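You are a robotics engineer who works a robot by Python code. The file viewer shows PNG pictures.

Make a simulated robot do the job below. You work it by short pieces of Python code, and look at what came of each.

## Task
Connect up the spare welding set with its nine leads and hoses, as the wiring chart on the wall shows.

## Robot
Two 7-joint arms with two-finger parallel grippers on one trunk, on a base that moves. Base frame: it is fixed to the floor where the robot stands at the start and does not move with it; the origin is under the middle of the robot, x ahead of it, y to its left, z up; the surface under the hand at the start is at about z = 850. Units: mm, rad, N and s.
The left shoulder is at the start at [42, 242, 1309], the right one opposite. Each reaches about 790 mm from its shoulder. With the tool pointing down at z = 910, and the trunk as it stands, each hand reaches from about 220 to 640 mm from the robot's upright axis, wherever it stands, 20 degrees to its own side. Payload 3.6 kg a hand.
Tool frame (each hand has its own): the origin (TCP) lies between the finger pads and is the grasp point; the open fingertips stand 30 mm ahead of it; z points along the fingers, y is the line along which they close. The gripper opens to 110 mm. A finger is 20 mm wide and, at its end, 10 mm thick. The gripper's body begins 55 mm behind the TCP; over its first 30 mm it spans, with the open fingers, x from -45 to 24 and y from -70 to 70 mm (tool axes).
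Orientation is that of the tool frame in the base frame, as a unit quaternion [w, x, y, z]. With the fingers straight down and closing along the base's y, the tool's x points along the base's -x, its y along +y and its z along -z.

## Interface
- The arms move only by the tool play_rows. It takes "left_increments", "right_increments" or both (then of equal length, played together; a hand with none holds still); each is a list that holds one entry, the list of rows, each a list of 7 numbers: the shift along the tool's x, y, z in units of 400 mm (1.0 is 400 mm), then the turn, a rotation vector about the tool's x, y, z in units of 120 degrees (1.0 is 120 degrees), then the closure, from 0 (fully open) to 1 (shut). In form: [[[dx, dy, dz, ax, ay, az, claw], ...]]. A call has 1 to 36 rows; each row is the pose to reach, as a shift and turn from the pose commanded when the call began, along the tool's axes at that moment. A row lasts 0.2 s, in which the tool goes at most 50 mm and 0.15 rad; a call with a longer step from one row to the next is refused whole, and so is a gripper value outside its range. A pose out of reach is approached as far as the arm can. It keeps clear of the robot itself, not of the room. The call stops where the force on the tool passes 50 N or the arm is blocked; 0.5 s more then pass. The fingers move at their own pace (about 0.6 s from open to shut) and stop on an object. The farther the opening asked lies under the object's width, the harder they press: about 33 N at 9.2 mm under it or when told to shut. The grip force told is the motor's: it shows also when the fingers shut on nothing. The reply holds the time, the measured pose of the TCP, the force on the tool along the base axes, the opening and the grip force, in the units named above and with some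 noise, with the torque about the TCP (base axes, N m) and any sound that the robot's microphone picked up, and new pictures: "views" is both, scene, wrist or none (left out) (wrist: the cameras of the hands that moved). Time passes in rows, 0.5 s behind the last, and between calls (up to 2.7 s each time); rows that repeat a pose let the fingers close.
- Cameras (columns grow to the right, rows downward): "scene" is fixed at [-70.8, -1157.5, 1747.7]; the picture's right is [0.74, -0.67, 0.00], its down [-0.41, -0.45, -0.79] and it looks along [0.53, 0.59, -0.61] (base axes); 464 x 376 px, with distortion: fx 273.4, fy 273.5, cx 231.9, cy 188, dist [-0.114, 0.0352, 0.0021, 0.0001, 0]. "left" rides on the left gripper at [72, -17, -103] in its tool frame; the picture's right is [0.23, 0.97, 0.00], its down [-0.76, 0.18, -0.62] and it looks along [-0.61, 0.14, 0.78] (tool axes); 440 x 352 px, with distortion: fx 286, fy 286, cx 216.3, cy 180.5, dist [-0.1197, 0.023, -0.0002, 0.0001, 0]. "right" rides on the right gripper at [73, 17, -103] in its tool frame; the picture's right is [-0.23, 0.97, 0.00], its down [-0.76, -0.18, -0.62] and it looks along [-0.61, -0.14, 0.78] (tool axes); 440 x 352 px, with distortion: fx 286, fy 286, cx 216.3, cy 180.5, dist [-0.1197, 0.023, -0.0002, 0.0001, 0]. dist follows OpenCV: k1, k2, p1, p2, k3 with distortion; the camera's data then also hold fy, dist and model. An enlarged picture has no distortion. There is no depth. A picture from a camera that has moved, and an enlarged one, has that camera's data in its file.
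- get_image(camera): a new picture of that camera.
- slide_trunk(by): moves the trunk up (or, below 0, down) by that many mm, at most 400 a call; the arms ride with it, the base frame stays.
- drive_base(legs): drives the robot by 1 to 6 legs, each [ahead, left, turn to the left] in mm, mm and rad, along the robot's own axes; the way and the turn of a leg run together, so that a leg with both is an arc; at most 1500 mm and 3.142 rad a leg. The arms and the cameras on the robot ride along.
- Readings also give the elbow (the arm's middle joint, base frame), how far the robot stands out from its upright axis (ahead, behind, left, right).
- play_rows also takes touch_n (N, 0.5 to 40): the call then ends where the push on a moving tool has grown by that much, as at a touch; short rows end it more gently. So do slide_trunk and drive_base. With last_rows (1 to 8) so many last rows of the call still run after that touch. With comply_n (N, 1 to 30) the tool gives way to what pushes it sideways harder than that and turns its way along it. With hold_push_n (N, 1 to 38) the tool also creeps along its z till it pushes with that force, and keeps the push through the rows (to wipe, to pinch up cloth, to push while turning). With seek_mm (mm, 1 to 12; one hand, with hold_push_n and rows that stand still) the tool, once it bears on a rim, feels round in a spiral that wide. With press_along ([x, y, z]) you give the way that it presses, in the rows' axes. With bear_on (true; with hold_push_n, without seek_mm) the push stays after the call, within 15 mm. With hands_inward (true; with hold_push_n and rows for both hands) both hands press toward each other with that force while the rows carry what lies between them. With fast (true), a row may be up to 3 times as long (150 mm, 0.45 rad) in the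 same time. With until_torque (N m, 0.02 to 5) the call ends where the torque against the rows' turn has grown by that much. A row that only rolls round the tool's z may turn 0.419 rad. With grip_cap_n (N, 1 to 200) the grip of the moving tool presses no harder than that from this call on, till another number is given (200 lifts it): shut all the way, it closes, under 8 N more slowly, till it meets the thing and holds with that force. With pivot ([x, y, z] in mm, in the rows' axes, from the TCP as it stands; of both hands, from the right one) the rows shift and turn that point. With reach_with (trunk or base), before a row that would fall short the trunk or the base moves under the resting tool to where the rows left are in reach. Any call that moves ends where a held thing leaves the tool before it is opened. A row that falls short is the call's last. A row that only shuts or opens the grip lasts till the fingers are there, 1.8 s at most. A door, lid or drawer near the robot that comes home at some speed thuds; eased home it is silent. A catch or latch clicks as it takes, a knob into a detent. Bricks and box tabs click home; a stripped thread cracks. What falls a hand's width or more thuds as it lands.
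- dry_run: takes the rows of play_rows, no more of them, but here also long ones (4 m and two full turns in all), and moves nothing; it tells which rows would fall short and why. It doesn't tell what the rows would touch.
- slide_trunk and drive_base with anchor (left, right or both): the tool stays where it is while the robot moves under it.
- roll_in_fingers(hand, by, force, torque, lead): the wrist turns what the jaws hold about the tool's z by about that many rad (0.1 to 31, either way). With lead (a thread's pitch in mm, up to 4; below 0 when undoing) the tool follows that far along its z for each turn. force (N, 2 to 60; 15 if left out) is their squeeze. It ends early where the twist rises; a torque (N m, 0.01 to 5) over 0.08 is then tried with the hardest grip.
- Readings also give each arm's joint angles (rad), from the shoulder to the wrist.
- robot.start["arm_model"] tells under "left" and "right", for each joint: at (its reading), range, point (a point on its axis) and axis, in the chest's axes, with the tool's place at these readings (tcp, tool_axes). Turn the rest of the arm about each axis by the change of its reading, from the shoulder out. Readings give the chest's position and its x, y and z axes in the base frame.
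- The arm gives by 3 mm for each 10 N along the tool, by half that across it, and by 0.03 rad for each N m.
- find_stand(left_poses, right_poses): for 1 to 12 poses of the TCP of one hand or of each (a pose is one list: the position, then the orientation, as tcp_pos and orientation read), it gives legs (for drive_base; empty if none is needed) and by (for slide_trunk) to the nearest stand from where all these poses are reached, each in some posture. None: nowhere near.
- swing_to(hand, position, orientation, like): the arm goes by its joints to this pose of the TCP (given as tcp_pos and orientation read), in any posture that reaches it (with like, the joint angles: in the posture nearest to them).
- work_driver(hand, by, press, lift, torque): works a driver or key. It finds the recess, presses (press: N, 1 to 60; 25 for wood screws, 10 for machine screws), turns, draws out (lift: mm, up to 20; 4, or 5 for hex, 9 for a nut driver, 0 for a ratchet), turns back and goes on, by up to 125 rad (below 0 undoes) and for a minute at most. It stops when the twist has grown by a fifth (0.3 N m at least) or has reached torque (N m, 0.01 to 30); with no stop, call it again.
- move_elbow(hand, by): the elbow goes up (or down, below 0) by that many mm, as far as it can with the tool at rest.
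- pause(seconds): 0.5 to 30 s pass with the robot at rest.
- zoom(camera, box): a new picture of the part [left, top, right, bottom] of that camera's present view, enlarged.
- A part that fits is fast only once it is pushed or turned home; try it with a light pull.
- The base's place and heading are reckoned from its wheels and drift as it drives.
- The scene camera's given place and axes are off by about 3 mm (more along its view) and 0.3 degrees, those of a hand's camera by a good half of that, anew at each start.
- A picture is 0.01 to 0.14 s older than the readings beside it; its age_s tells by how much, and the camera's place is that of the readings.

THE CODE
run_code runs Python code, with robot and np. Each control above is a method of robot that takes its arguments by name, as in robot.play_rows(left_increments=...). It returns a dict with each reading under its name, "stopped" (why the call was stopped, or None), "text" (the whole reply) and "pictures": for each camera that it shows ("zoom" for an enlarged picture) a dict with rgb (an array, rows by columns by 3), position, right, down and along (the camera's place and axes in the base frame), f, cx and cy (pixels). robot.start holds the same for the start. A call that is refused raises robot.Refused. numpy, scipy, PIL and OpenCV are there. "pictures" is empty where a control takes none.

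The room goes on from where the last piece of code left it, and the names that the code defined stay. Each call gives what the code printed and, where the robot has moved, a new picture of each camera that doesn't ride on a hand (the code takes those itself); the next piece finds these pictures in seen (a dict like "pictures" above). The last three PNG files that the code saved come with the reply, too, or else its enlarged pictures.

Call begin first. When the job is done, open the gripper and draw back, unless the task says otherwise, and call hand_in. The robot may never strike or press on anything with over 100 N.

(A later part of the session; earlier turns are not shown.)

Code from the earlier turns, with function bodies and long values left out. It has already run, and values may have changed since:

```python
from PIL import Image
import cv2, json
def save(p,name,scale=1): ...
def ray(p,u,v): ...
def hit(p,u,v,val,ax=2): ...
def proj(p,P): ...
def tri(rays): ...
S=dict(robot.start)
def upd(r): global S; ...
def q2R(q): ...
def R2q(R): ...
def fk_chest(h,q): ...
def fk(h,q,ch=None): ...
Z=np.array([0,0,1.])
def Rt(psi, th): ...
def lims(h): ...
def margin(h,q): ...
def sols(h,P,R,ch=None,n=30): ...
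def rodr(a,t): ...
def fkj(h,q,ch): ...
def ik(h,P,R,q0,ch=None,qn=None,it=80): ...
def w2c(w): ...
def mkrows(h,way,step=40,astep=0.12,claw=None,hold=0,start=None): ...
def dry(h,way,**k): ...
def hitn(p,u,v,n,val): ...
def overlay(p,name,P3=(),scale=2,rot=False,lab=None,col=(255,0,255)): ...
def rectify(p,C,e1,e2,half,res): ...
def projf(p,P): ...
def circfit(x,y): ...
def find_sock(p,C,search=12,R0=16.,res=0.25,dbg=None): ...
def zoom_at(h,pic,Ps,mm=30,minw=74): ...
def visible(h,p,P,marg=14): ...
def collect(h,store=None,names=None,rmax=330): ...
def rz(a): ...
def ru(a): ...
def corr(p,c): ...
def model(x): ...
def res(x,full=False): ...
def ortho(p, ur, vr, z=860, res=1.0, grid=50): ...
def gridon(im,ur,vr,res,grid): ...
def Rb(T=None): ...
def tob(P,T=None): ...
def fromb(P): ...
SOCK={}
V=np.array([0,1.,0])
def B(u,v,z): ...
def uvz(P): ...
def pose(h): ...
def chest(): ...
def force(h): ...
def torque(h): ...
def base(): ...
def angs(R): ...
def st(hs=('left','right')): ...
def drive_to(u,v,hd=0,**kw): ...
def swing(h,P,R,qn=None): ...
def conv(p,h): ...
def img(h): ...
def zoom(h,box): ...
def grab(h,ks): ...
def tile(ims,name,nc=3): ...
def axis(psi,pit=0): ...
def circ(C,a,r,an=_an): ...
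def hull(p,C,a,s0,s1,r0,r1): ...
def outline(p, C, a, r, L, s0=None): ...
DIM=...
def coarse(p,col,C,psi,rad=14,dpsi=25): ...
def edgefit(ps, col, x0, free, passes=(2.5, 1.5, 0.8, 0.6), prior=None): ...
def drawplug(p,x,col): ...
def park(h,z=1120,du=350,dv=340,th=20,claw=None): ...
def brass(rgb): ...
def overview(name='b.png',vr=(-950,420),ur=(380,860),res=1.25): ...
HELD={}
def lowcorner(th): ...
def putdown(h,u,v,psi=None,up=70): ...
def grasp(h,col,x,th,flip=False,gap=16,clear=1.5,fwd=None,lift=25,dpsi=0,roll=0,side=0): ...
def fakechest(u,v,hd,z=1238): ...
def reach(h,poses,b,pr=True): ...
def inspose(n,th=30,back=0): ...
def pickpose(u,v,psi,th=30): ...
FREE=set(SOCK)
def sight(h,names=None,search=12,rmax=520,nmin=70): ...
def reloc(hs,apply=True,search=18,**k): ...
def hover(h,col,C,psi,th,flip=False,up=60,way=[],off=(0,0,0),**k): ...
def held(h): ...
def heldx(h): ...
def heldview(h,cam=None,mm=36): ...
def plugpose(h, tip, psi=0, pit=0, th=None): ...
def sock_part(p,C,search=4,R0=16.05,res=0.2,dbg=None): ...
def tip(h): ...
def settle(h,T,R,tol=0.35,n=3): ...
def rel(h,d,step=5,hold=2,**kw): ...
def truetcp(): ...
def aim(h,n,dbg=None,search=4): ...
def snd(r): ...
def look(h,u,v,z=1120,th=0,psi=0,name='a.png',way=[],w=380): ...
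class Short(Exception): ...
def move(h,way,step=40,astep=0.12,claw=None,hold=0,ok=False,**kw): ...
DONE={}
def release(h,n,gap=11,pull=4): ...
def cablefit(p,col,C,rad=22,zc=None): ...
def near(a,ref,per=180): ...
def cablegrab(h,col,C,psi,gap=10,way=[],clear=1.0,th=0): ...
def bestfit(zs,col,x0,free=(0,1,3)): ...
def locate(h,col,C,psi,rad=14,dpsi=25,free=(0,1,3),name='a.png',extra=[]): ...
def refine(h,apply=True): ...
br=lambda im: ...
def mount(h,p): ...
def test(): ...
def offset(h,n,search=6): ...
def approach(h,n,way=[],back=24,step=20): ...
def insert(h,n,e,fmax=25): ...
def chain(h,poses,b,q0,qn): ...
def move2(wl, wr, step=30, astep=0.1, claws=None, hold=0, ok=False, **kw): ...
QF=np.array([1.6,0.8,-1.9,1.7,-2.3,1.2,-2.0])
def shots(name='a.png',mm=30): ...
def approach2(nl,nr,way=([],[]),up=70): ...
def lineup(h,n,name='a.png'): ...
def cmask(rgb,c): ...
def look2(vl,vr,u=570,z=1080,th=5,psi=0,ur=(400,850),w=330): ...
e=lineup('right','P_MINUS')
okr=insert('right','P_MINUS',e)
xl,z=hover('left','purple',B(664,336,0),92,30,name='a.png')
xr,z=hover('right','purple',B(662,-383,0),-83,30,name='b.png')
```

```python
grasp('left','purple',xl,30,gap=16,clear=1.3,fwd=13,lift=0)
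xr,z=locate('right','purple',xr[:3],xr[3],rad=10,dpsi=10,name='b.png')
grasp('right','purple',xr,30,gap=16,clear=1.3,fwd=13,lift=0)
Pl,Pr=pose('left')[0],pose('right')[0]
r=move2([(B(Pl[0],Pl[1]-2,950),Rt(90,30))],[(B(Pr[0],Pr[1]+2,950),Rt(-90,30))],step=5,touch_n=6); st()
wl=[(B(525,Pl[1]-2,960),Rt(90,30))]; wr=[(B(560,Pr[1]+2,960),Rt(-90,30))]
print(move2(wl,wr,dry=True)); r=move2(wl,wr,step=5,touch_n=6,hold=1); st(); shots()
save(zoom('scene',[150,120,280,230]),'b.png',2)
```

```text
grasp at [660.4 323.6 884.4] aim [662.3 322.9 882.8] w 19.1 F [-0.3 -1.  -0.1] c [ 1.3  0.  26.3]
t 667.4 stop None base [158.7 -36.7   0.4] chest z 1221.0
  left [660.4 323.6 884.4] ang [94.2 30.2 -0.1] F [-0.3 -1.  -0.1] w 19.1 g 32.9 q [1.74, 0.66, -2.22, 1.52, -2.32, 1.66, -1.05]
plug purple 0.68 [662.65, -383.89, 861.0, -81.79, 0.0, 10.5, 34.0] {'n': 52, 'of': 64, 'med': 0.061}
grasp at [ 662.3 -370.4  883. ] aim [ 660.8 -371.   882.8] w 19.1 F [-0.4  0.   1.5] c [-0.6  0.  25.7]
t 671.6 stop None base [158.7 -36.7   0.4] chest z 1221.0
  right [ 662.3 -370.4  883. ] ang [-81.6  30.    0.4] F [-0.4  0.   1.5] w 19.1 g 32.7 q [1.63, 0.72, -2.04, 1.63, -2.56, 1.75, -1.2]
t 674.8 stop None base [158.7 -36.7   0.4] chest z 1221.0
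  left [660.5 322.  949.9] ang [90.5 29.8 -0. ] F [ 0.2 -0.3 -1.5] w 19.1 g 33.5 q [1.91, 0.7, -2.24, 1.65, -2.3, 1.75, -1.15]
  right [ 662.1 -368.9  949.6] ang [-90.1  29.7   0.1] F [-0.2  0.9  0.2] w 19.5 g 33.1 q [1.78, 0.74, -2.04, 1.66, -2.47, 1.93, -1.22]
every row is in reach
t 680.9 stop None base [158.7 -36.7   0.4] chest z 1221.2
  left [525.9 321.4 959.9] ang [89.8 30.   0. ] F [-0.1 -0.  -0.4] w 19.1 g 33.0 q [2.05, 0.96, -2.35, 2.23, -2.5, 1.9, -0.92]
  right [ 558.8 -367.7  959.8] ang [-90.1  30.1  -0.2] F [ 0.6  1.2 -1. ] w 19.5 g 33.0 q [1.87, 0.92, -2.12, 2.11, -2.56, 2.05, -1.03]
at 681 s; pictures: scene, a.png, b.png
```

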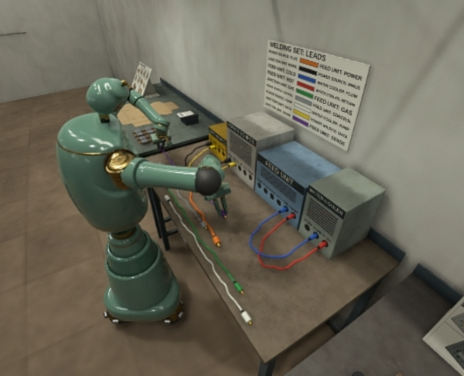

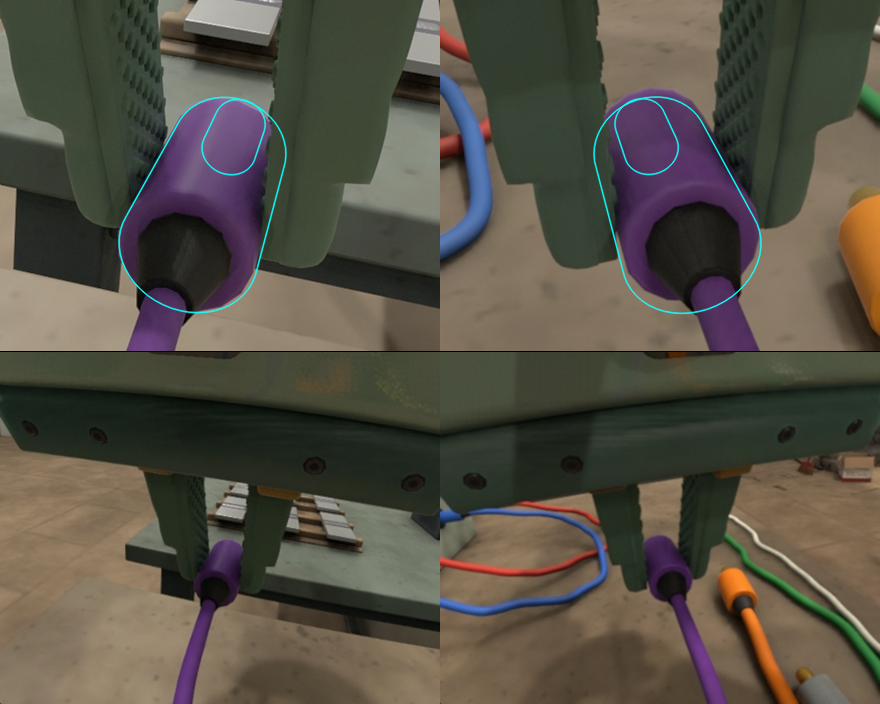

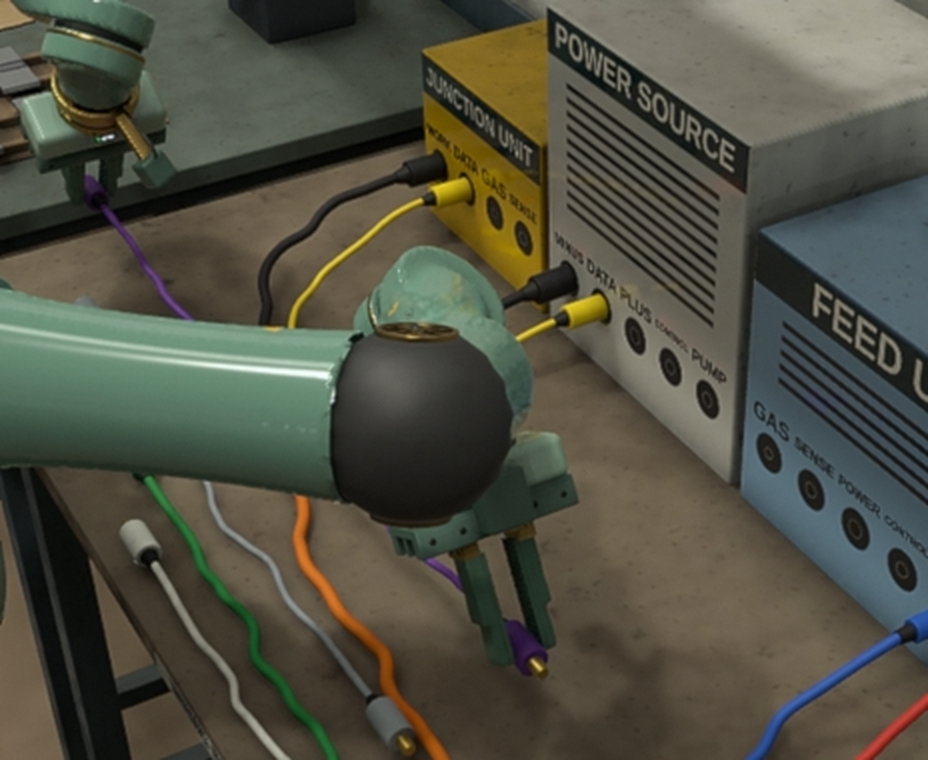

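```python
wl=[(B(550,300,1020),Rt(80,30)),(B(610,200,1060),Rt(45,30)),(B(690,96,1060),Rt(0,30))]
wr=[(B(570,-355,1020),Rt(-80,30)),(B(615,-340,1060),Rt(-45,30)),(B(690,-323,1060),Rt(0,30))]
print(move2(wl,wr,dry=True)); move2(wl,wr,step=18,hold=2)
approach2('J_SENSE','F_SENSE',up=90)
el=lineup('left','J_SENSE'); er=lineup('right','F_SENSE','b.png')
```

```text
every row is in reach
t 688.6 stop None base [158.7 -36.7   0.4] chest z 1221.3
  left [767.4  97.  938.4] ang [-0.3 29.6 -0.1] F [-0.1 -0.8 -1.2] w 19.1 g 32.6 q [1.79, 0.4, -2.09, 1.51, -2.3, 1.06, -2.07]
  right [ 763.8 -323.9  936.8] ang [ 0.1 29.7 -0.1] F [0.  0.4 1.2] w 19.5 g 32.4 q [1.72, 0.83, -1.99, 1.6, -2.3, 0.98, -2.37]
in-hand [-0.82, -0.31] 29 socket [0.65, -1.7] arc 142 => to go [25.8, 1.02, -0.49]
in-hand [-0.37, -0.21] 29 socket [1.7, -1.7] arc 136 => to go [20.85, 0.85, -0.39]
in-hand [-0.78, 0.1] 31 socket [-1.2, 0.0] arc 136 => to go [28.01, 1.45, 1.18]
in-hand [-0.8, -0.03] 34 socket [0.45, 0.3] arc 132 => to go [19.9, -0.32, 0.36]
at 691 s; pictures: scene, a.png, b.png
```

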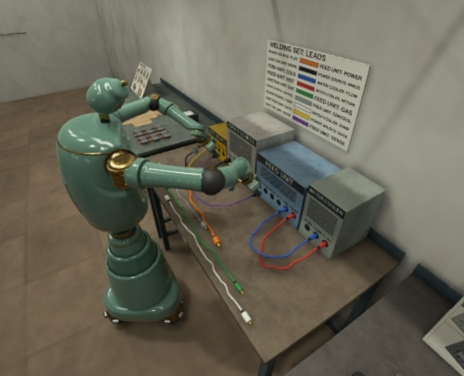

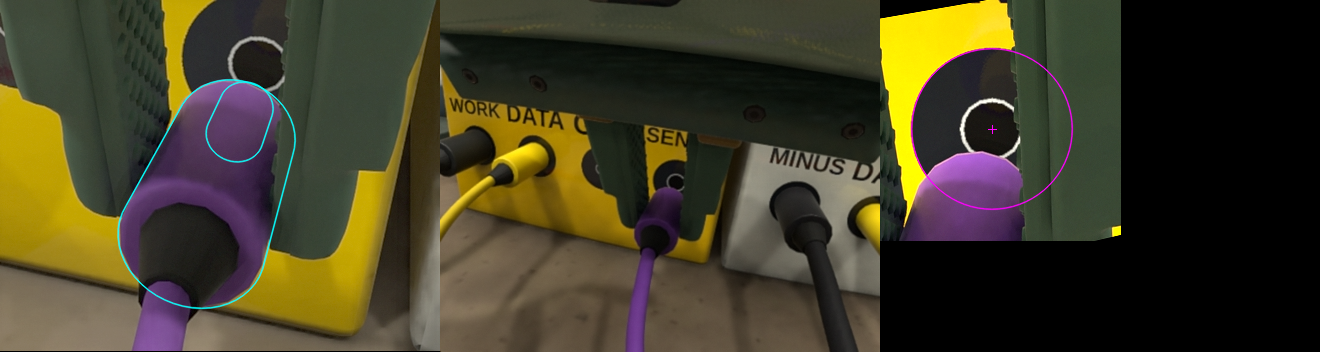

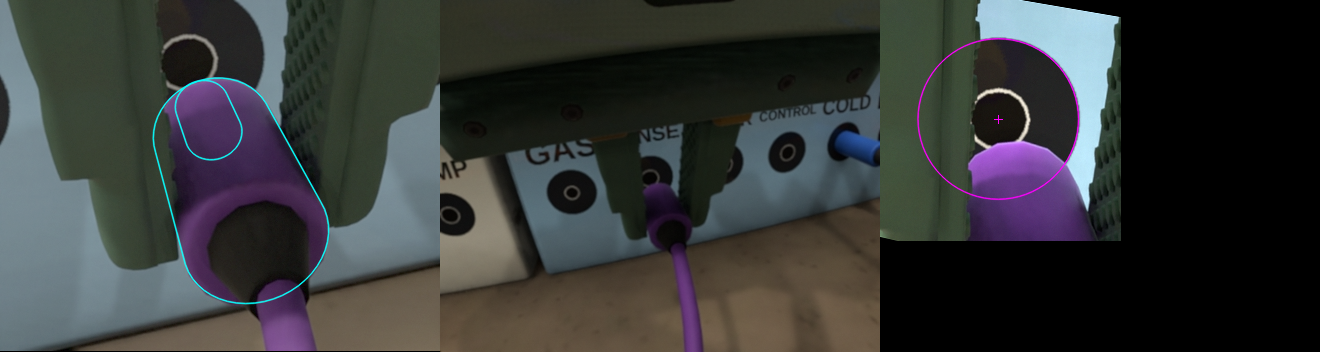

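```python
def both(nl,nr,bl=(0,0,0),br_=(0,0,0)):
    ims=[]
    for h,n,b in(('left',nl,bl),('right',nr,br_)):
        if n is None: continue
        e,arc,_=offset(h,n,4)
        if insert(h,n,e+b) and release(h,n): ims.append(np.array(Image.open('b.png')))
    if ims: tile(ims,'b.png',1)
    print(DONE)
both('J_SENSE','F_SENSE')
```

```text
in-hand [-0.41, -0.13] 30 socket [1.7, -1.7] arc 136 => to go [20.76, 0.82, -0.47]
  >> heard: snap
-1.1:-2 0.7:-2 4.7:-3 4.8:-6 5.8:-10 6.1:-11 10.6:-11 10.6:-15 10.7:-17 10.7:-23 [-23.2  -1.    0.1]
seated ['heard: snap']
pull [ 5.2 -3.5 -1.5] came back by 0.0
open [-0.1 -0.7  0. ] 32.1
t 712.8 stop None base [158.7 -36.7   0.4] chest z 1219.4
  left [ 753.4   98.2 1000.6] ang [-0.6 29.8 -0.1] F [-0.1  0.3  0.5] w 32.1 g 0.0 q [1.93, 0.45, -2.08, 1.64, -2.23, 1.14, -2.1]
in-hand [-0.8, 0.04] 29 socket [0.15, 0.55] arc 132 => to go [20.49, -0.34, 0.18]
  >> heard: snap
0.9:-0 3.1:-2 5.1:-3 7.0:-4 8.2:-6 9.1:-12 9.4:-13 13.1:-9 13.5:-13 13.0:-16 13.0:-21 [-20.6  -1.4  -1.6]
seated ['heard: snap']
pull [ 4.6  0.5 -1.7] came back by 0.0
open [0.5 0.4 0.3] 32.4
t 734.1 stop None base [158.7 -36.7   0.4] chest z 1221.7
  right [ 753.8 -322.2  999.6] ang [-0.1 29.8 -0. ] F [-0.3  1.1  0. ] w 32.4 g 0.1 q [1.86, 0.88, -1.99, 1.7, -2.25, 1.11, -2.44]
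{'W_RETURN': 'red', 'F_HOT': 'red', 'W_FLOW': 'blue', 'F_COLD': 'blue', 'J_DATA': 'yellow', 'P_DATA': 'yellow', 'J_WORK': 'black', 'P_MINUS': 'black', 'J_SENSE': 'purple', 'F_SENSE': 'purple'}
at 734 s; pictures: scene, b.png
```

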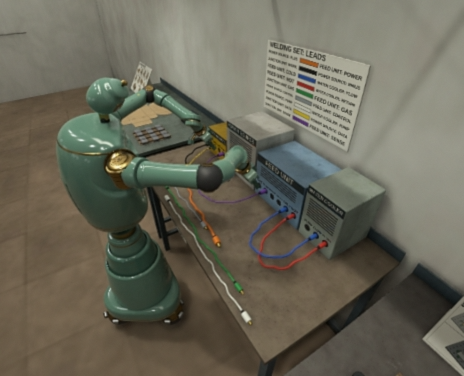

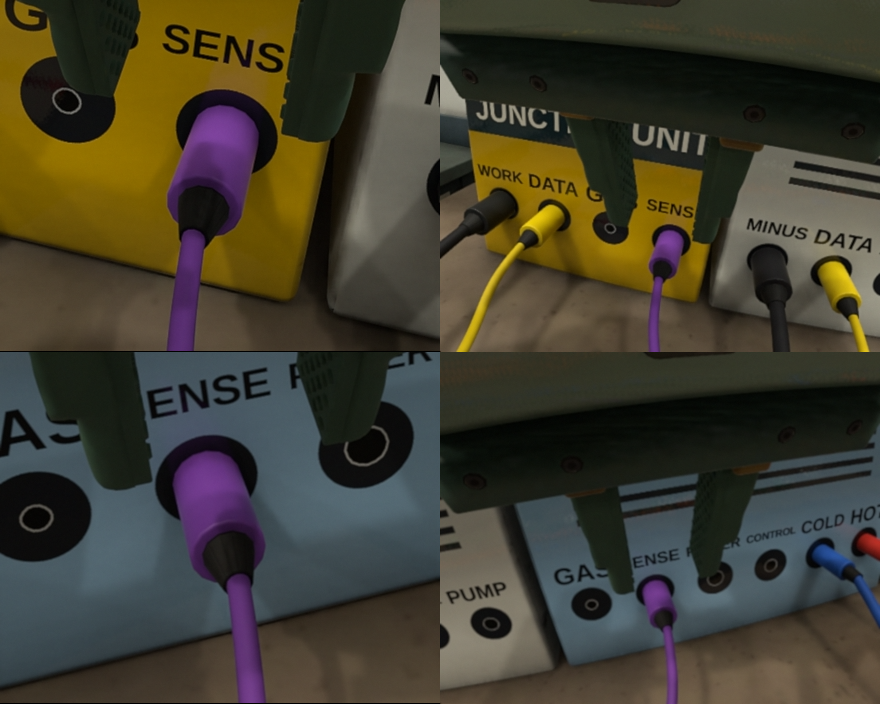

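```python
b=(105,-190,0)
chain('left',[(B(578,95,943),Rt(85,30)),pickpose(578,135,85),pickpose(565,75,85),(B(620,0,1040),Rt(40,30)),inspose('P_PLUS',back=50),inspose('P_PLUS')],b,QF,QF)
chain('right',[(B(490,-405,943),Rt(-97,30)),pickpose(490,-445,-97),pickpose(500,-505,-97),(B(600,-420,1040),Rt(-40,30)),inspose('F_POWER',back=50),inspose('F_POWER')],b,QF,QF)
move2([(B(640,190,1060),Rt(0,20))],[(B(640,-290,1060),Rt(0,20))],claws=(0,0))
drive_to(105,-190,0); move2([(B(620,-20,1040),Rt(0,25))],[(B(620,-390,1040),Rt(0,25))],hold=3); reloc(['left','right'])
look2(70,-400,u=480,z=1070,th=0,ur=(370,800))
```

```text
[578.  95. 943.] [1.76, 0.63, -2.11, 1.75, -2.45, 1.87, -1.07] e 0.0 m 0.41 elbow [ 431.   215.  1243.6]
   [576.8 121.1 883. ] [1.63, 0.65, -2.14, 1.66, -2.49, 1.73, -1.02] e 0.0 m 0.37 elbow [ 426.5  220.1 1209.3]
   [563.8  61.1 883. ] [1.63, 0.51, -2.13, 1.68, -2.47, 1.79, -0.92] e 0.0 m 0.39 elbow [ 446.7  182.6 1206.5]
   [ 620.    0. 1040.] [1.96, 0.54, -2.02, 1.88, -2.44, 1.74, -1.59] e 0.0 m 0.42 elbow [ 437.7  188.6 1302. ]
   [753.4 -84.5 938. ] [1.57, 0.29, -1.86, 1.19, -2.36, 1.13, -2.3] e 0.0 m 0.51 elbow [ 468.2  112.9 1195.7]
   [803.4 -84.5 938. ] [1.54, 0.12, -1.85, 0.78, -2.14, 1.03, -2.56] e 0.0 m 0.44 elbow [ 472.6   61.5 1185.5]
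   [ 490. -405.  943.] [1.72, 0.52, -2.06, 1.97, -2.39, 2.02, -0.65] e 0.0 m 0.48 elbow [ 447.2 -564.5 1235.5]
   [ 491.7 -431.1  883. ] [1.61, 0.55, -2.13, 1.89, -2.46, 1.89, -0.62] e 0.0 m 0.41 elbow [ 440.7 -573.5 1201.9]
   [ 501.7 -491.1  883. ] [1.63, 0.71, -2.15, 1.89, -2.5, 1.84, -0.74] e 0.0 m 0.36 elbow [ 414.8 -616.5 1208.1]
   [ 600. -420. 1040.] [1.99, 0.67, -2.07, 2.01, -2.47, 1.72, -1.59] e 0.0 m 0.39 elbow [ 414.6 -606.  1304.7]
   [ 753.4 -374.6  938. ] [1.58, 0.48, -1.86, 1.28, -2.32, 1.06, -2.37] e 0.0 m 0.54 elbow [ 450.8 -551.2 1200.2]
   [ 803.4 -374.6  938. ] [1.57, 0.32, -1.88, 0.92, -2.09, 0.97, -2.6] e 0.0 m 0.40 elbow [ 465.6 -503.1 1193.9]
reloc ['P_PLUS', 'P_PUMP', 'F_POWER', 'F_CONTROL'] [1.31, -0.15, -0.89, -1.15] rms 0.30
t 741.3 stop None base [ 105.5 -189.2    0.5] chest z 1221.3
  left [ 481.2   71.9 1071.1] ang [-0.2  0.  -0.2] F [ 0.6 -0.3 -0.6] w 109.9 g 0.1 q [2.34, 1.03, -2.17, 2.23, -1.81, 1.61, -2.56]
  right [ 479.8 -400.  1070.6] ang [ 0.   0.  -0.2] F [ 0.2 -0.3  0.6] w 109.9 g 0.1 q [2.12, 0.93, -1.92, 2.25, -1.89, 1.71, -2.39]
at 741 s; pictures: scene, a.png, b.png
```

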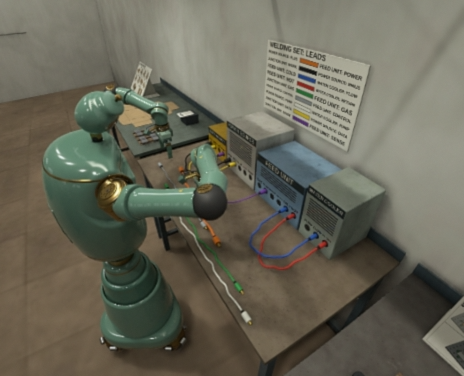

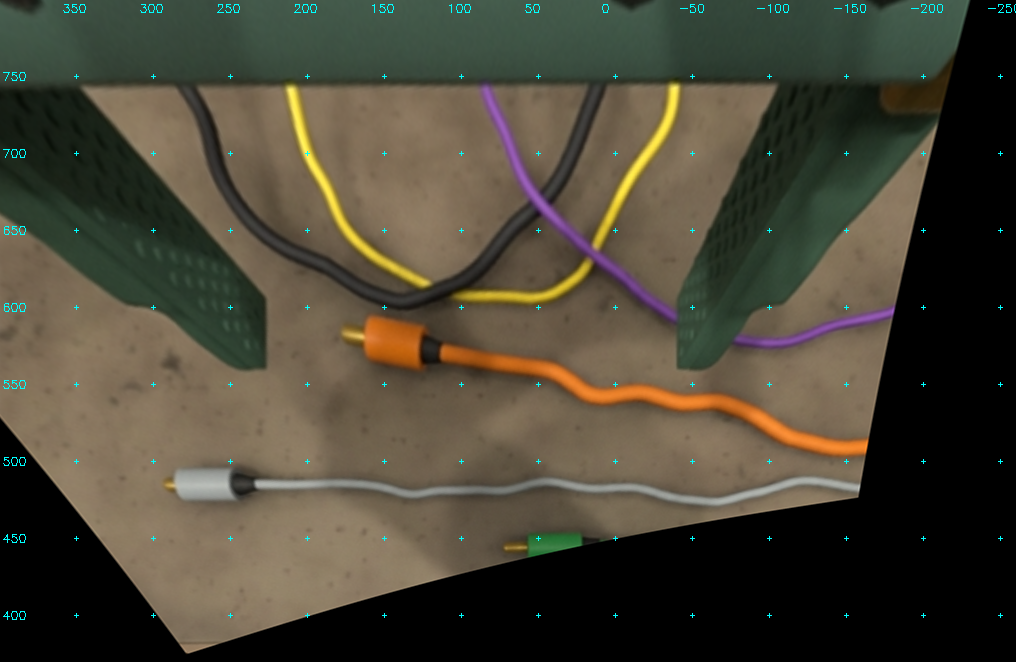

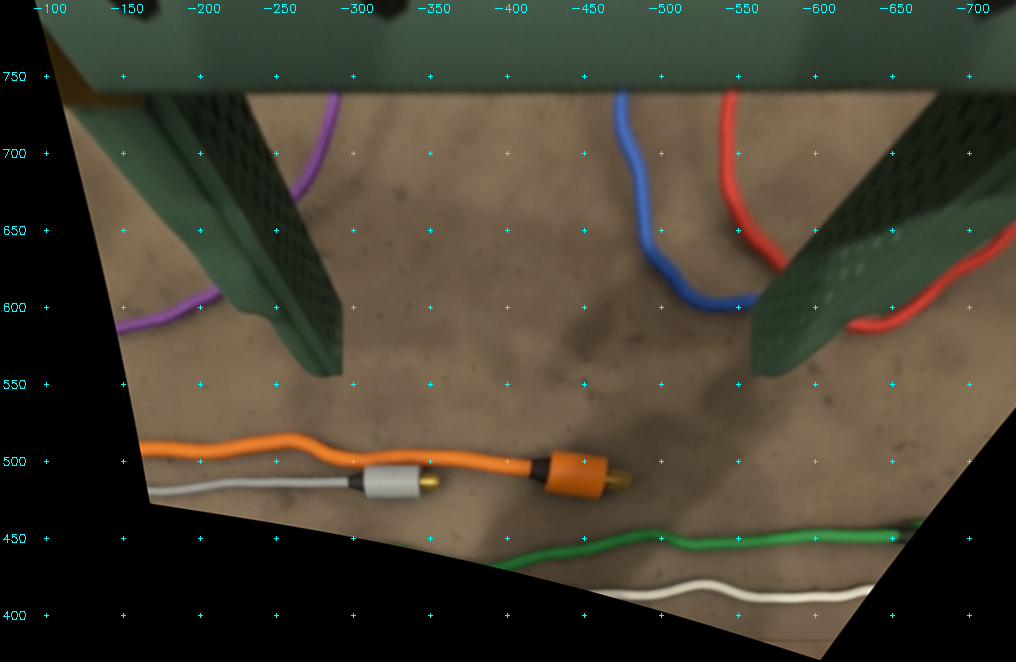

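```python
xr,z=hover('right','orange',B(491,-444,0),-97,30,name='b.png',way=[(B(510,-405,1000),Rt(-60,20))])
x2,info=edgefit([z],'orange',xr,[0,1,3,5,6]); print(x2.round(2).tolist(),info)
```

```text
t 745.0 stop None base [ 105.5 -189.2    0.5] chest z 1221.3
  right [ 494.3 -405.   941.1] ang [-97.2  30.2  -0.1] F [ 0.9 -0.   0.2] w 51.7 g 0.1 q [1.75, 0.55, -2.02, 2.0, -2.4, 2.09, -0.68]
plug orange 0.63 [491.08, -440.74, 863.5, -97.64, 0.0, 13.0, 34.0] {'n': 37, 'of': 64, 'med': 0.093}
[490.88, -440.5, 863.5, -98.27, 0.0, 12.76, 33.13] {'n': 47, 'of': 64, 'med': 0.091}
at 745 s; pictures: scene, b.png
```

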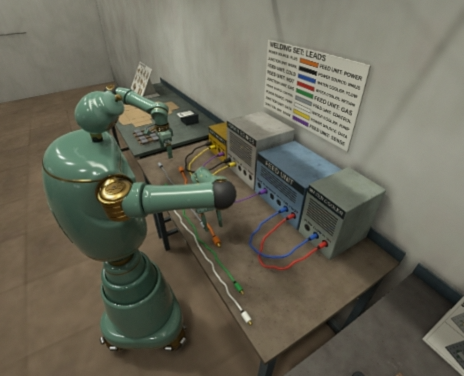

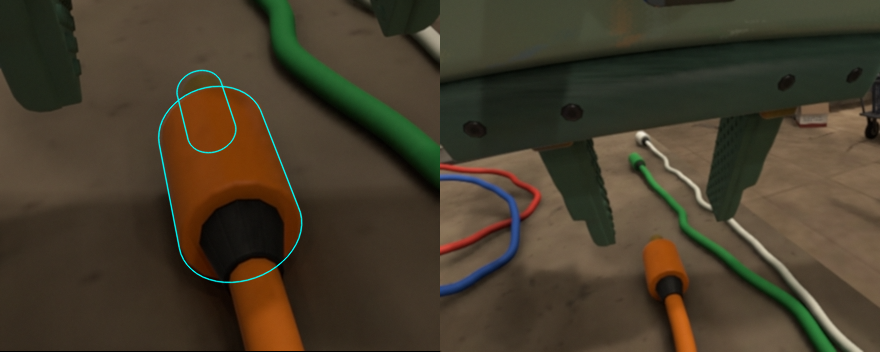

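```python
grasp('right','orange',xr,30,gap=14,clear=1.0,fwd=13,lift=8)
move('right',[(B(520,-505,893),Rt(-92,30))],step=8,hold=1); st('right')
xl,z=hover('left','orange',B(562,66,0),80,30,name='a.png',way=[(B(540,30,1000),Rt(60,25))],rad=22)
Image.fromarray(ortho(img('left'),(470,660),(-20,220),856,0.3,20)).save('b.png')
```

```text
grasp at [ 492.5 -428.7  882.5] aim [ 492.8 -427.9  882.5] w 24.6 F [-0.7 -0.   0.5] c [-0.8  0.  22.5]
t 749.6 stop None base [ 105.5 -189.2    0.5] chest z 1221.2
  right [ 492.8 -428.5  890.2] ang [-97.6  30.2  -0.2] F [-0.4  0.2 -0.2] w 24.6 g 32.9 q [1.65, 0.59, -2.08, 1.95, -2.47, 1.99, -0.65]
t 752.1 stop None base [ 105.5 -189.2    0.5] chest z 1221.2
  right [ 520.6 -503.7  893.1] ang [-92.1  29.8   0.2] F [ 0.6  0.2 -0.2] w 24.6 g 33.3 q [1.73, 0.77, -2.17, 1.95, -2.52, 1.86, -0.85]
t 755.4 stop None base [ 105.5 -189.2    0.5] chest z 1221.3
  left [554.7  26.6 942.4] ang [80.1 30.2  0.2] F [-0.5 -0.2  0.1] w 52.2 g 0.0 q [1.89, 0.43, -2.2, 1.86, -2.3, 1.82, -0.9]
plug orange 0.63 [567.19, 67.16, 863.5, 79.0, 0.0, 13.0, 34.0] {'n': 32, 'of': 64, 'med': 0.07}
at 755 s; pictures: scene, a.png, b.png
```

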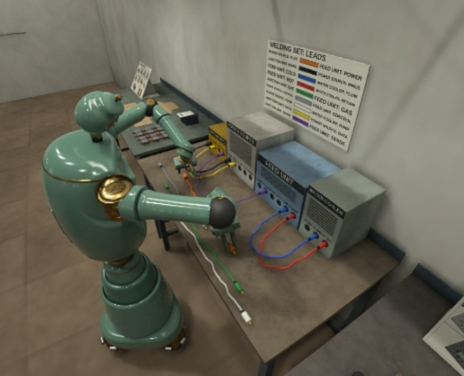

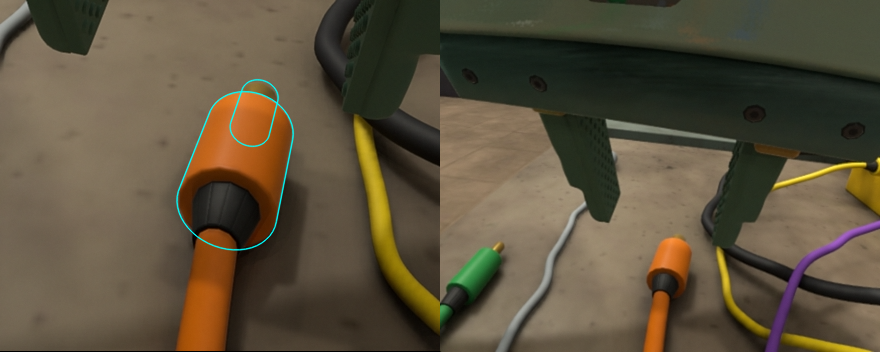

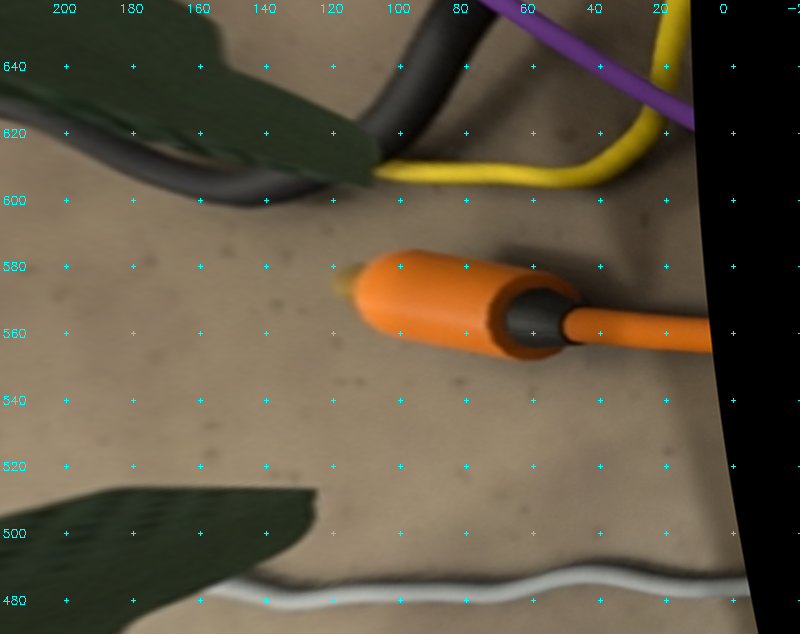

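```python
grasp('left','orange',xl,30,gap=12,clear=1.0,fwd=13,lift=0)
Pl,Pr=pose('left')[0],pose('right')[0]
move2([(Pl+[0,-4,90],None)],[(Pr+[0,4,90],None)],step=10)
wl=[(B(640,20,1000),Rt(70,30)),(B(700,-40,1010),Rt(35,30))]; wr=[(B(630,-480,1000),Rt(-70,30)),(B(700,-420,1010),Rt(-35,30))]
print(move2(wl,wr,dry=True)); move2(wl,wr,step=10,astep=0.05,hold=1); shots('c.png')
move2([(B(740,-84,1000),Rt(0,30))],[(B(740,-374,1000),Rt(0,30))],step=8,astep=0.05)
approach2('P_PLUS','F_POWER',up=50)
el=lineup('left','P_PLUS'); er=lineup('right','F_POWER','b.png')
```

```text
grasp at [564.9  54.4 880.5] aim [564.7  54.4 882.5] w 24.7 F [ 0.6 -0.2  1.3] c [-2.7  0.  21.2]
t 759.6 stop None base [ 105.5 -189.2    0.5] chest z 1221.3
  left [564.9  54.4 880.5] ang [78.8 29.9 -0.2] F [ 0.6 -0.2  1.3] w 24.7 g 33.0 q [1.76, 0.47, -2.25, 1.77, -2.38, 1.68, -0.88]
every row is in reach
t 772.9 stop None base [ 105.5 -189.2    0.5] chest z 1216.4
  left [759.9 -85.  931.1] ang [ 0.  29.7  0.1] F [-1.3  0.9 -0.9] w 24.8 g 33.0 q [1.74, 0.23, -2.09, 1.2, -2.13, 1.0, -2.21]
  right [ 763.  -376.5  934. ] ang [ 0.2 30.5 -0.1] F [-0.  -0.8 -0.9] w 24.7 g 32.9 q [1.71, 0.49, -2.0, 1.33, -2.22, 1.0, -2.31]
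in-hand [-0.77, -0.73] 26 socket [1.5, -1.4] arc 158 => to go [26.51, 2.26, 1.7]
in-hand [-0.79, -0.64] 21 socket [1.2, -0.85] arc 140 => to go [20.46, 0.34, 0.01]
in-hand [-0.03, 1.2] 24 socket [1.25, -0.15] arc 124 => to go [24.73, 2.78, -0.68]
in-hand [-0.05, 1.29] 22 socket [1.2, -0.65] arc 136 => to go [21.45, -0.1, -1.01]
at 775 s; pictures: scene, c.png, a.png, b.png
```

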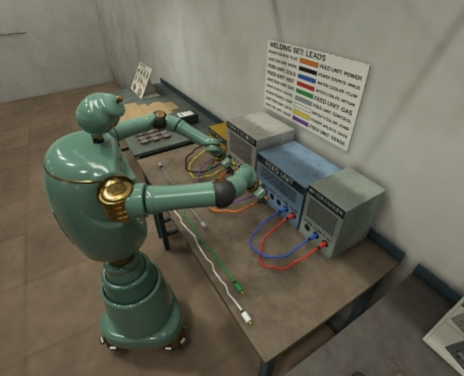

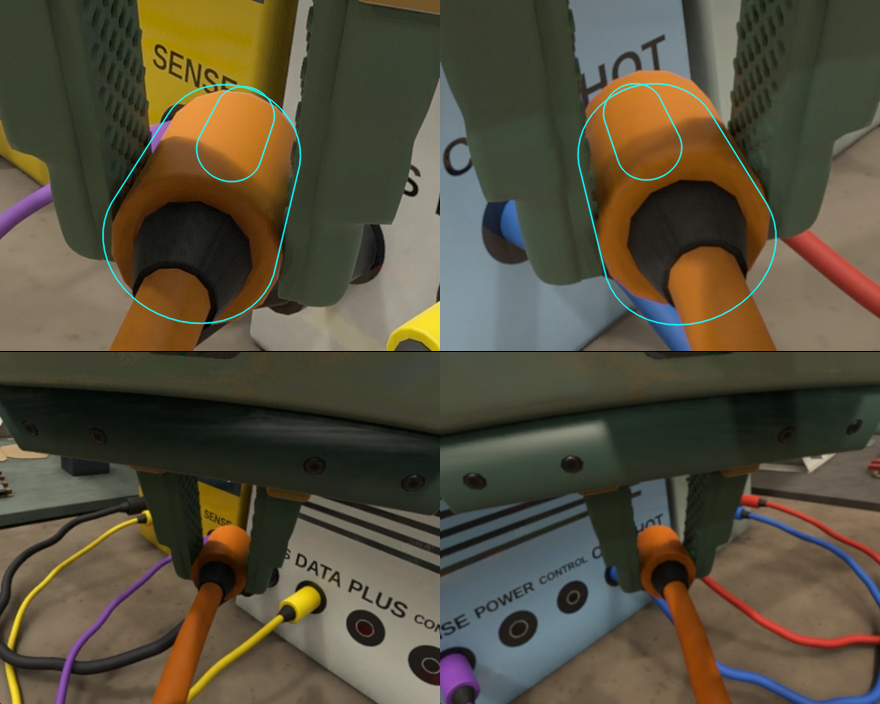

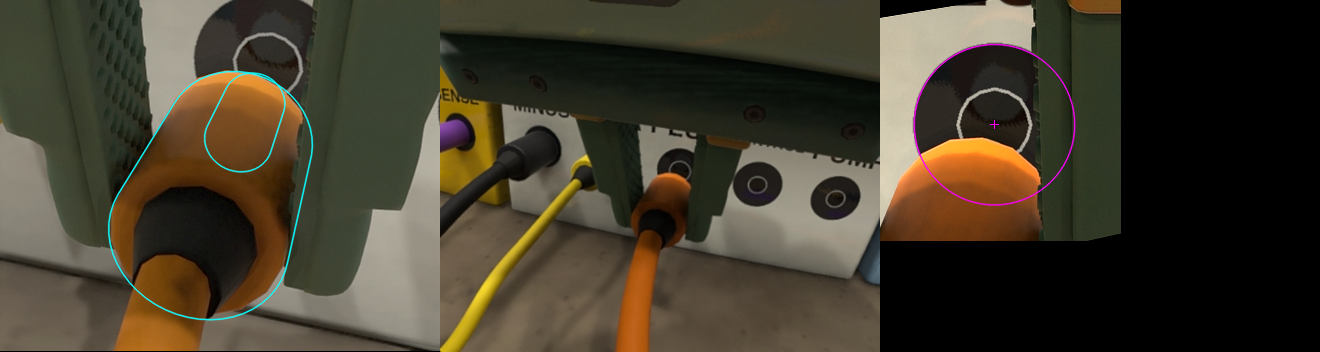

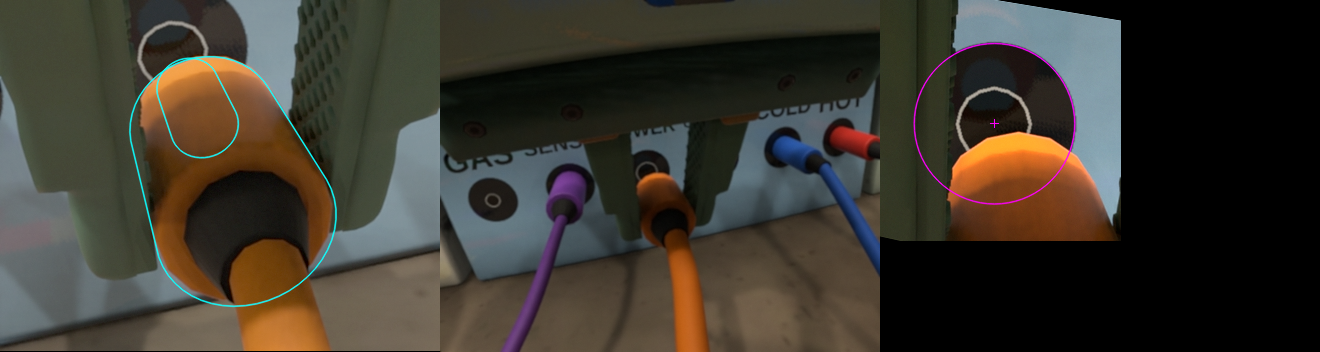

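```python
both('P_PLUS','F_POWER')
```

```text
in-hand [-0.75, -0.67] 26 socket [1.25, -0.85] arc 140 => to go [20.43, 0.24, 0.04]
  >> heard: snap
-2.0:-0 1.0:-3 2.6:-4 3.4:-7 8.0:-4 10.0:-9 10.1:-14 10.3:-14 11.0:-18 13.0:-14 15.7:-15 15.6:-18 15.7:-21 15.8:-27 [-26.7   2.3  -0.4]
seated ['heard: snap']
pull [ 6.6 -2.1 -0.9] came back by 2.0
LOOSE
in-hand [-0.37, 1.55] 24 socket [1.9, 0.5] arc 140 => to go [19.33, 0.12, 0.46]
  >> heard: snap
-2.7:-1 0.3:0 2.6:-2 2.5:-6 5.5:-5 7.5:-6 8.0:-10 10.4:-14 10.8:-17 15.9:-14 15.1:-14 15.3:-16 15.4:-23 15.4:-27 [-27.4  -2.9  -0.8]
NOT seated ['heard: snap']
{'W_RETURN': 'red', 'F_HOT': 'red', 'W_FLOW': 'blue', 'F_COLD': 'blue', 'J_DATA': 'yellow', 'P_DATA': 'yellow', 'J_WORK': 'black', 'P_MINUS': 'black', 'J_SENSE': 'purple', 'F_SENSE': 'purple'}
at 812 s; pictures: scene, 1115_zoom.png, 1137_zoom.png, 1138_zoom.png
```

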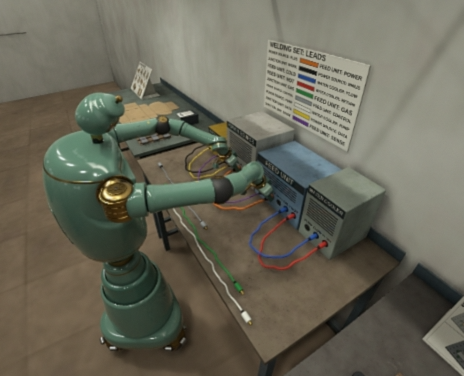

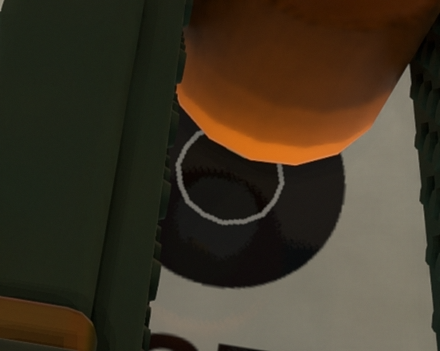

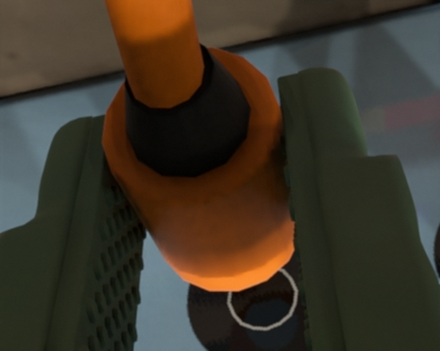

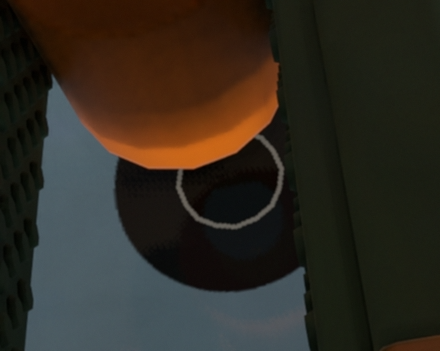

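```python
def flush(h,n):
    p=img(h); z=zoom_at(h,p,[SOCK[n]],mm=24); dbg=[]; Q,arc=sock_part(z,SOCK[n],search=3,dbg=dbg); im=rectify(z,Q,-V,-Z,(22,22),0.11); c=im.shape[0]//2; im=br(im)
    cv2.circle(im,(c,c),int(DIM[HELD[h]['col']][0]/0.11),(0,255,255),1,cv2.LINE_AA); cv2.circle(im,(c,c),int(16.05/0.11),(255,0,255),1,cv2.LINE_AA); return im
ims=[flush('left','P_PLUS')]; print(force('left'),tip('left')-SOCK['P_PLUS'])
for i in range(8):
    rel('left',[2.5 if force('left')[0]>-12 else 1.2,0,0],step=1,hold=2); print(force('left'),tip('left')-SOCK['P_PLUS'])
    if force('left')[0]<-20: break
ims+=[flush('left','P_PLUS'),flush('right','F_POWER')]; tile(ims,'a.png',3)
```

```text
[13.8 -3.1 -5.1] [13.7  0.8 -0.7]
[ 4.7 -1.1 -4.4] [13.7  1.  -0.7]
[-3.7 -1.2 -3.8] [13.7  1.1 -0.7]
[-8.7 -0.2 -3.2] [14.7  1.2  1.2]
[-17.3   1.7  -2.3] [14.9  1.1  1.1]
[-21.5   1.8  -2.4] [14.9  1.2  1.2]
at 818 s; pictures: scene, a.png
```

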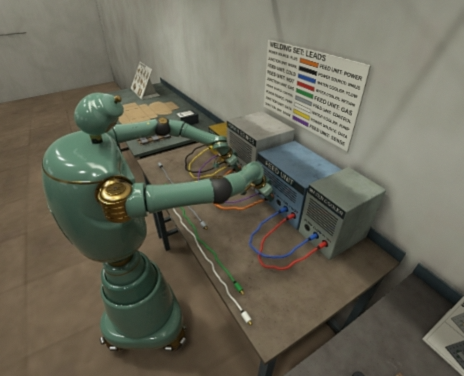

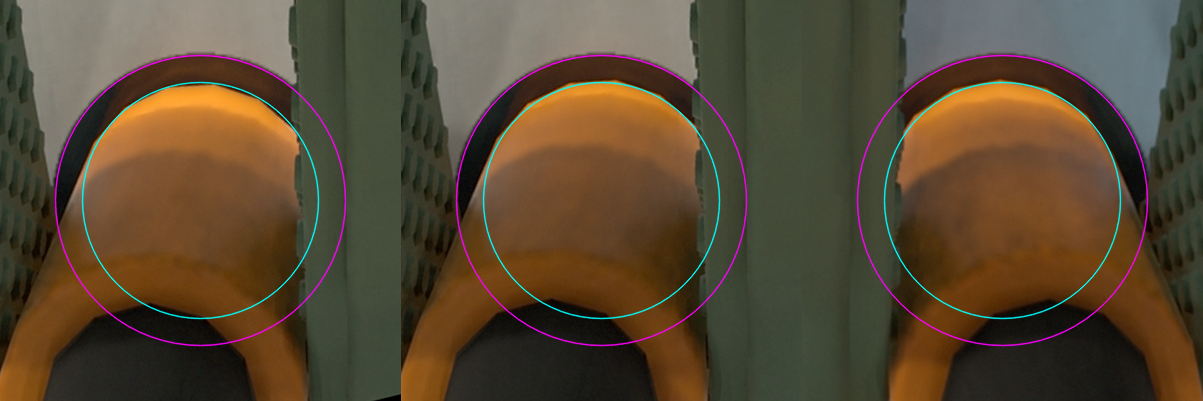

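```python
def release(h,n,gap=11,pull=3):
    H=HELD[h]; d0=tip(h)[0]
    for i in range(16):
        f=force(h); rel(h,[-2.5 if f[0]<-10 else -1.5 if f[0]<-3 else -0.8,0,0],step=1.5,hold=2); f=force(h)
        if f[0]>pull or d0-tip(h)[0]>4: break
    mv=d0-tip(h)[0]; print('pull',f,'came back by %.1f'%mv)
    if mv>3 or f[0]<pull: print('LOOSE'); return False
    rel(h,[1.5,0,0],step=1.5); fl=flush(h,n)
    move(h,[(None,None)],claw=w2c(2*DIM[H['col']][0]+gap),hold=2); print('open',force(h),S[h+'_grip_width'])
    P,R=pose(h); move(h,[(P-R[:,2]*25+[-2,0,0],None),(P-R[:,2]*70+[-15,0,0],None)],step=10,hold=1); HELD.pop(h); FREE.discard(n); DONE[n]=H['col']; st(h)
    q=img(h); z=zoom_at(h,q,[SOCK[n]-[20,0,0]],mm=50); tile([cv2.resize(fl,(352,352)),z['rgb'][::-1,::-1],q['rgb'][::-1,::-1]],'b.png',3); return True
ims=[]
for h,n in(('left','P_PLUS'),('right','F_POWER')):
    if release(h,n): ims.append(np.array(Image.open('b.png')))
tile(ims,'b.png',1)
```

```text
pull [ 3.8 -1.5 -6.2] came back by -0.0
open [-0.2  0.5  0. ] 36.7
t 827.5 stop None base [ 105.5 -189.2    0.5] chest z 1216.4
  left [753.4 -81.4 995.1] ang [ 0.  29.9  0.1] F [ 0.5 -0.5  0.2] w 36.7 g 0.0 q [1.88, 0.28, -2.07, 1.3, -2.07, 1.09, -2.27]
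pull [ 4.8 -0.5 -2.6] came back by 0.5
open [ 0.1 -0.4  0.2] 36.6
t 837.7 stop None base [ 105.5 -189.2    0.5] chest z 1216.2
  right [ 751.9 -373.   995. ] ang [ 0.2 30.3 -0.1] F [-0.6  0.3 -0.3] w 36.6 g 0.0 q [1.85, 0.53, -2.0, 1.44, -2.17, 1.11, -2.35]
at 838 s; pictures: scene, b.png
```

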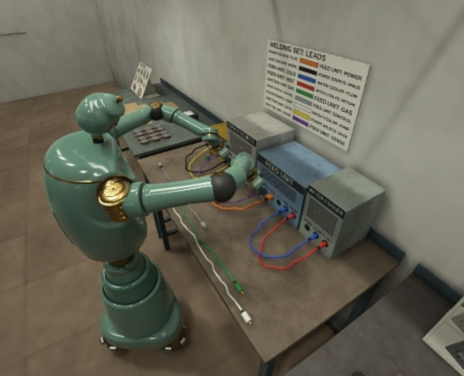

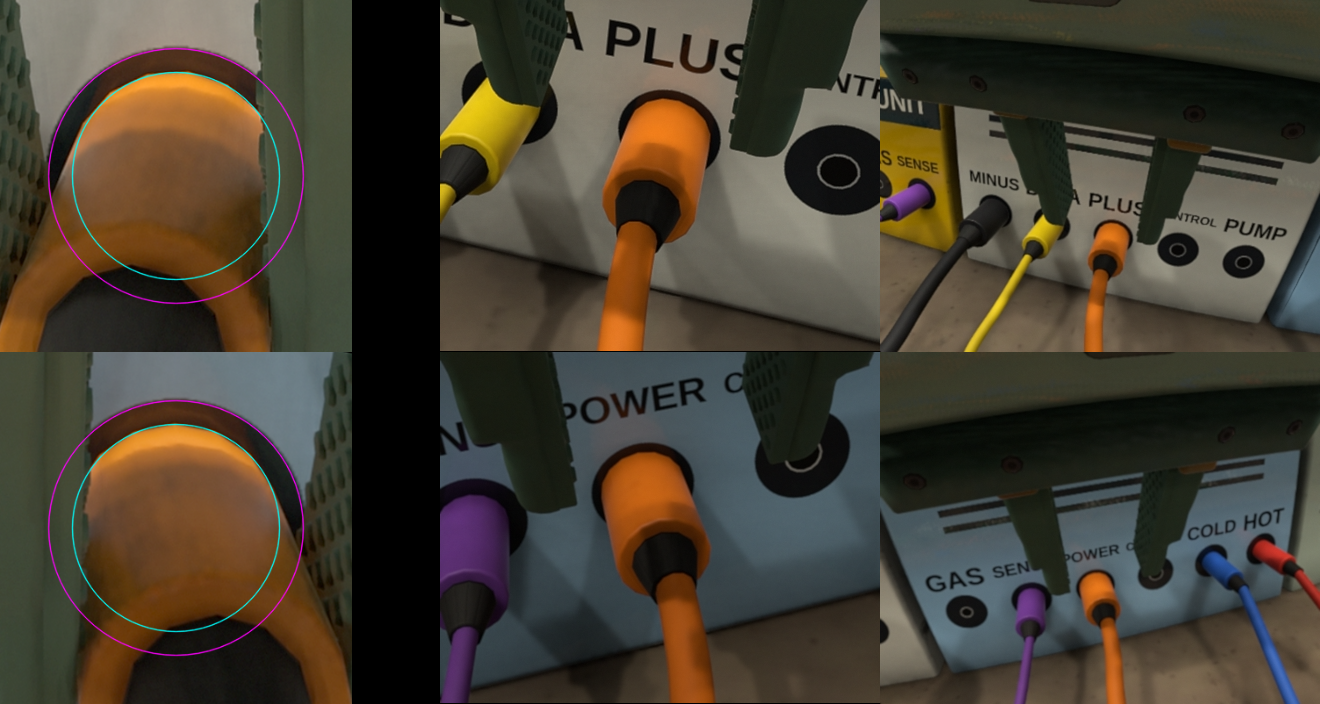

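```python
move2([(B(600,60,1060),Rt(20,20))],[(B(600,-440,1060),Rt(-20,20))],claws=(0,0))
drive_to(70,-35,0)
move2([(B(500,220,1000),Rt(75,30))],[(B(500,-285,1000),Rt(-75,30))])
DIM['grey']=(10.5,34,5,12)
xl,zl=hover('left','grey',B(485,262,0),90,30,name='a.png',rad=20)
xr,zr=hover('right','grey',B(487,-325,0),-90,30,name='b.png',rad=20)
for x,z in((xl,zl),(xr,zr)):
    x2,info=edgefit([z],'grey',x,[0,1,3,5,6]); print(x2.round(2).tolist(),info)
```

```text
t 846.5 stop None base [ 72.5 -38.8   0.6] chest z 1216.7
  left [486.2 220.6 943.5] ang [89.6 30.2  0. ] F [0.4 0.4 0.5] w 47.5 g 0.1 q [1.93, 0.57, -2.23, 1.99, -2.29, 1.85, -0.77]
plug grey 0.66 [486.76, 260.81, 861.0, 90.47, 0.0, 10.5, 34.0] {'n': 46, 'of': 64, 'med': 0.058}
t 847.9 stop None base [ 72.5 -38.8   0.6] chest z 1216.7
  right [ 487.9 -286.1  943.1] ang [-90.1  30.3  -0.1] F [ 0.3 -0.4  0.4] w 46.7 g 0.0 q [1.84, 0.62, -2.12, 2.0, -2.4, 1.99, -0.83]
plug grey 0.56 [486.77, -330.81, 861.0, -90.22, 0.0, 10.5, 34.0] {'n': 46, 'of': 64, 'med': 0.053}
[486.74, 261.07, 861.0, 90.63, 0.0, 10.44, 33.51] {'n': 48, 'of': 64, 'med': 0.038}
[486.77, -330.75, 861.0, -90.11, 0.0, 10.59, 33.87] {'n': 46, 'of': 64, 'med': 0.038}
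at 848 s; pictures: scene, a.png, b.png
```

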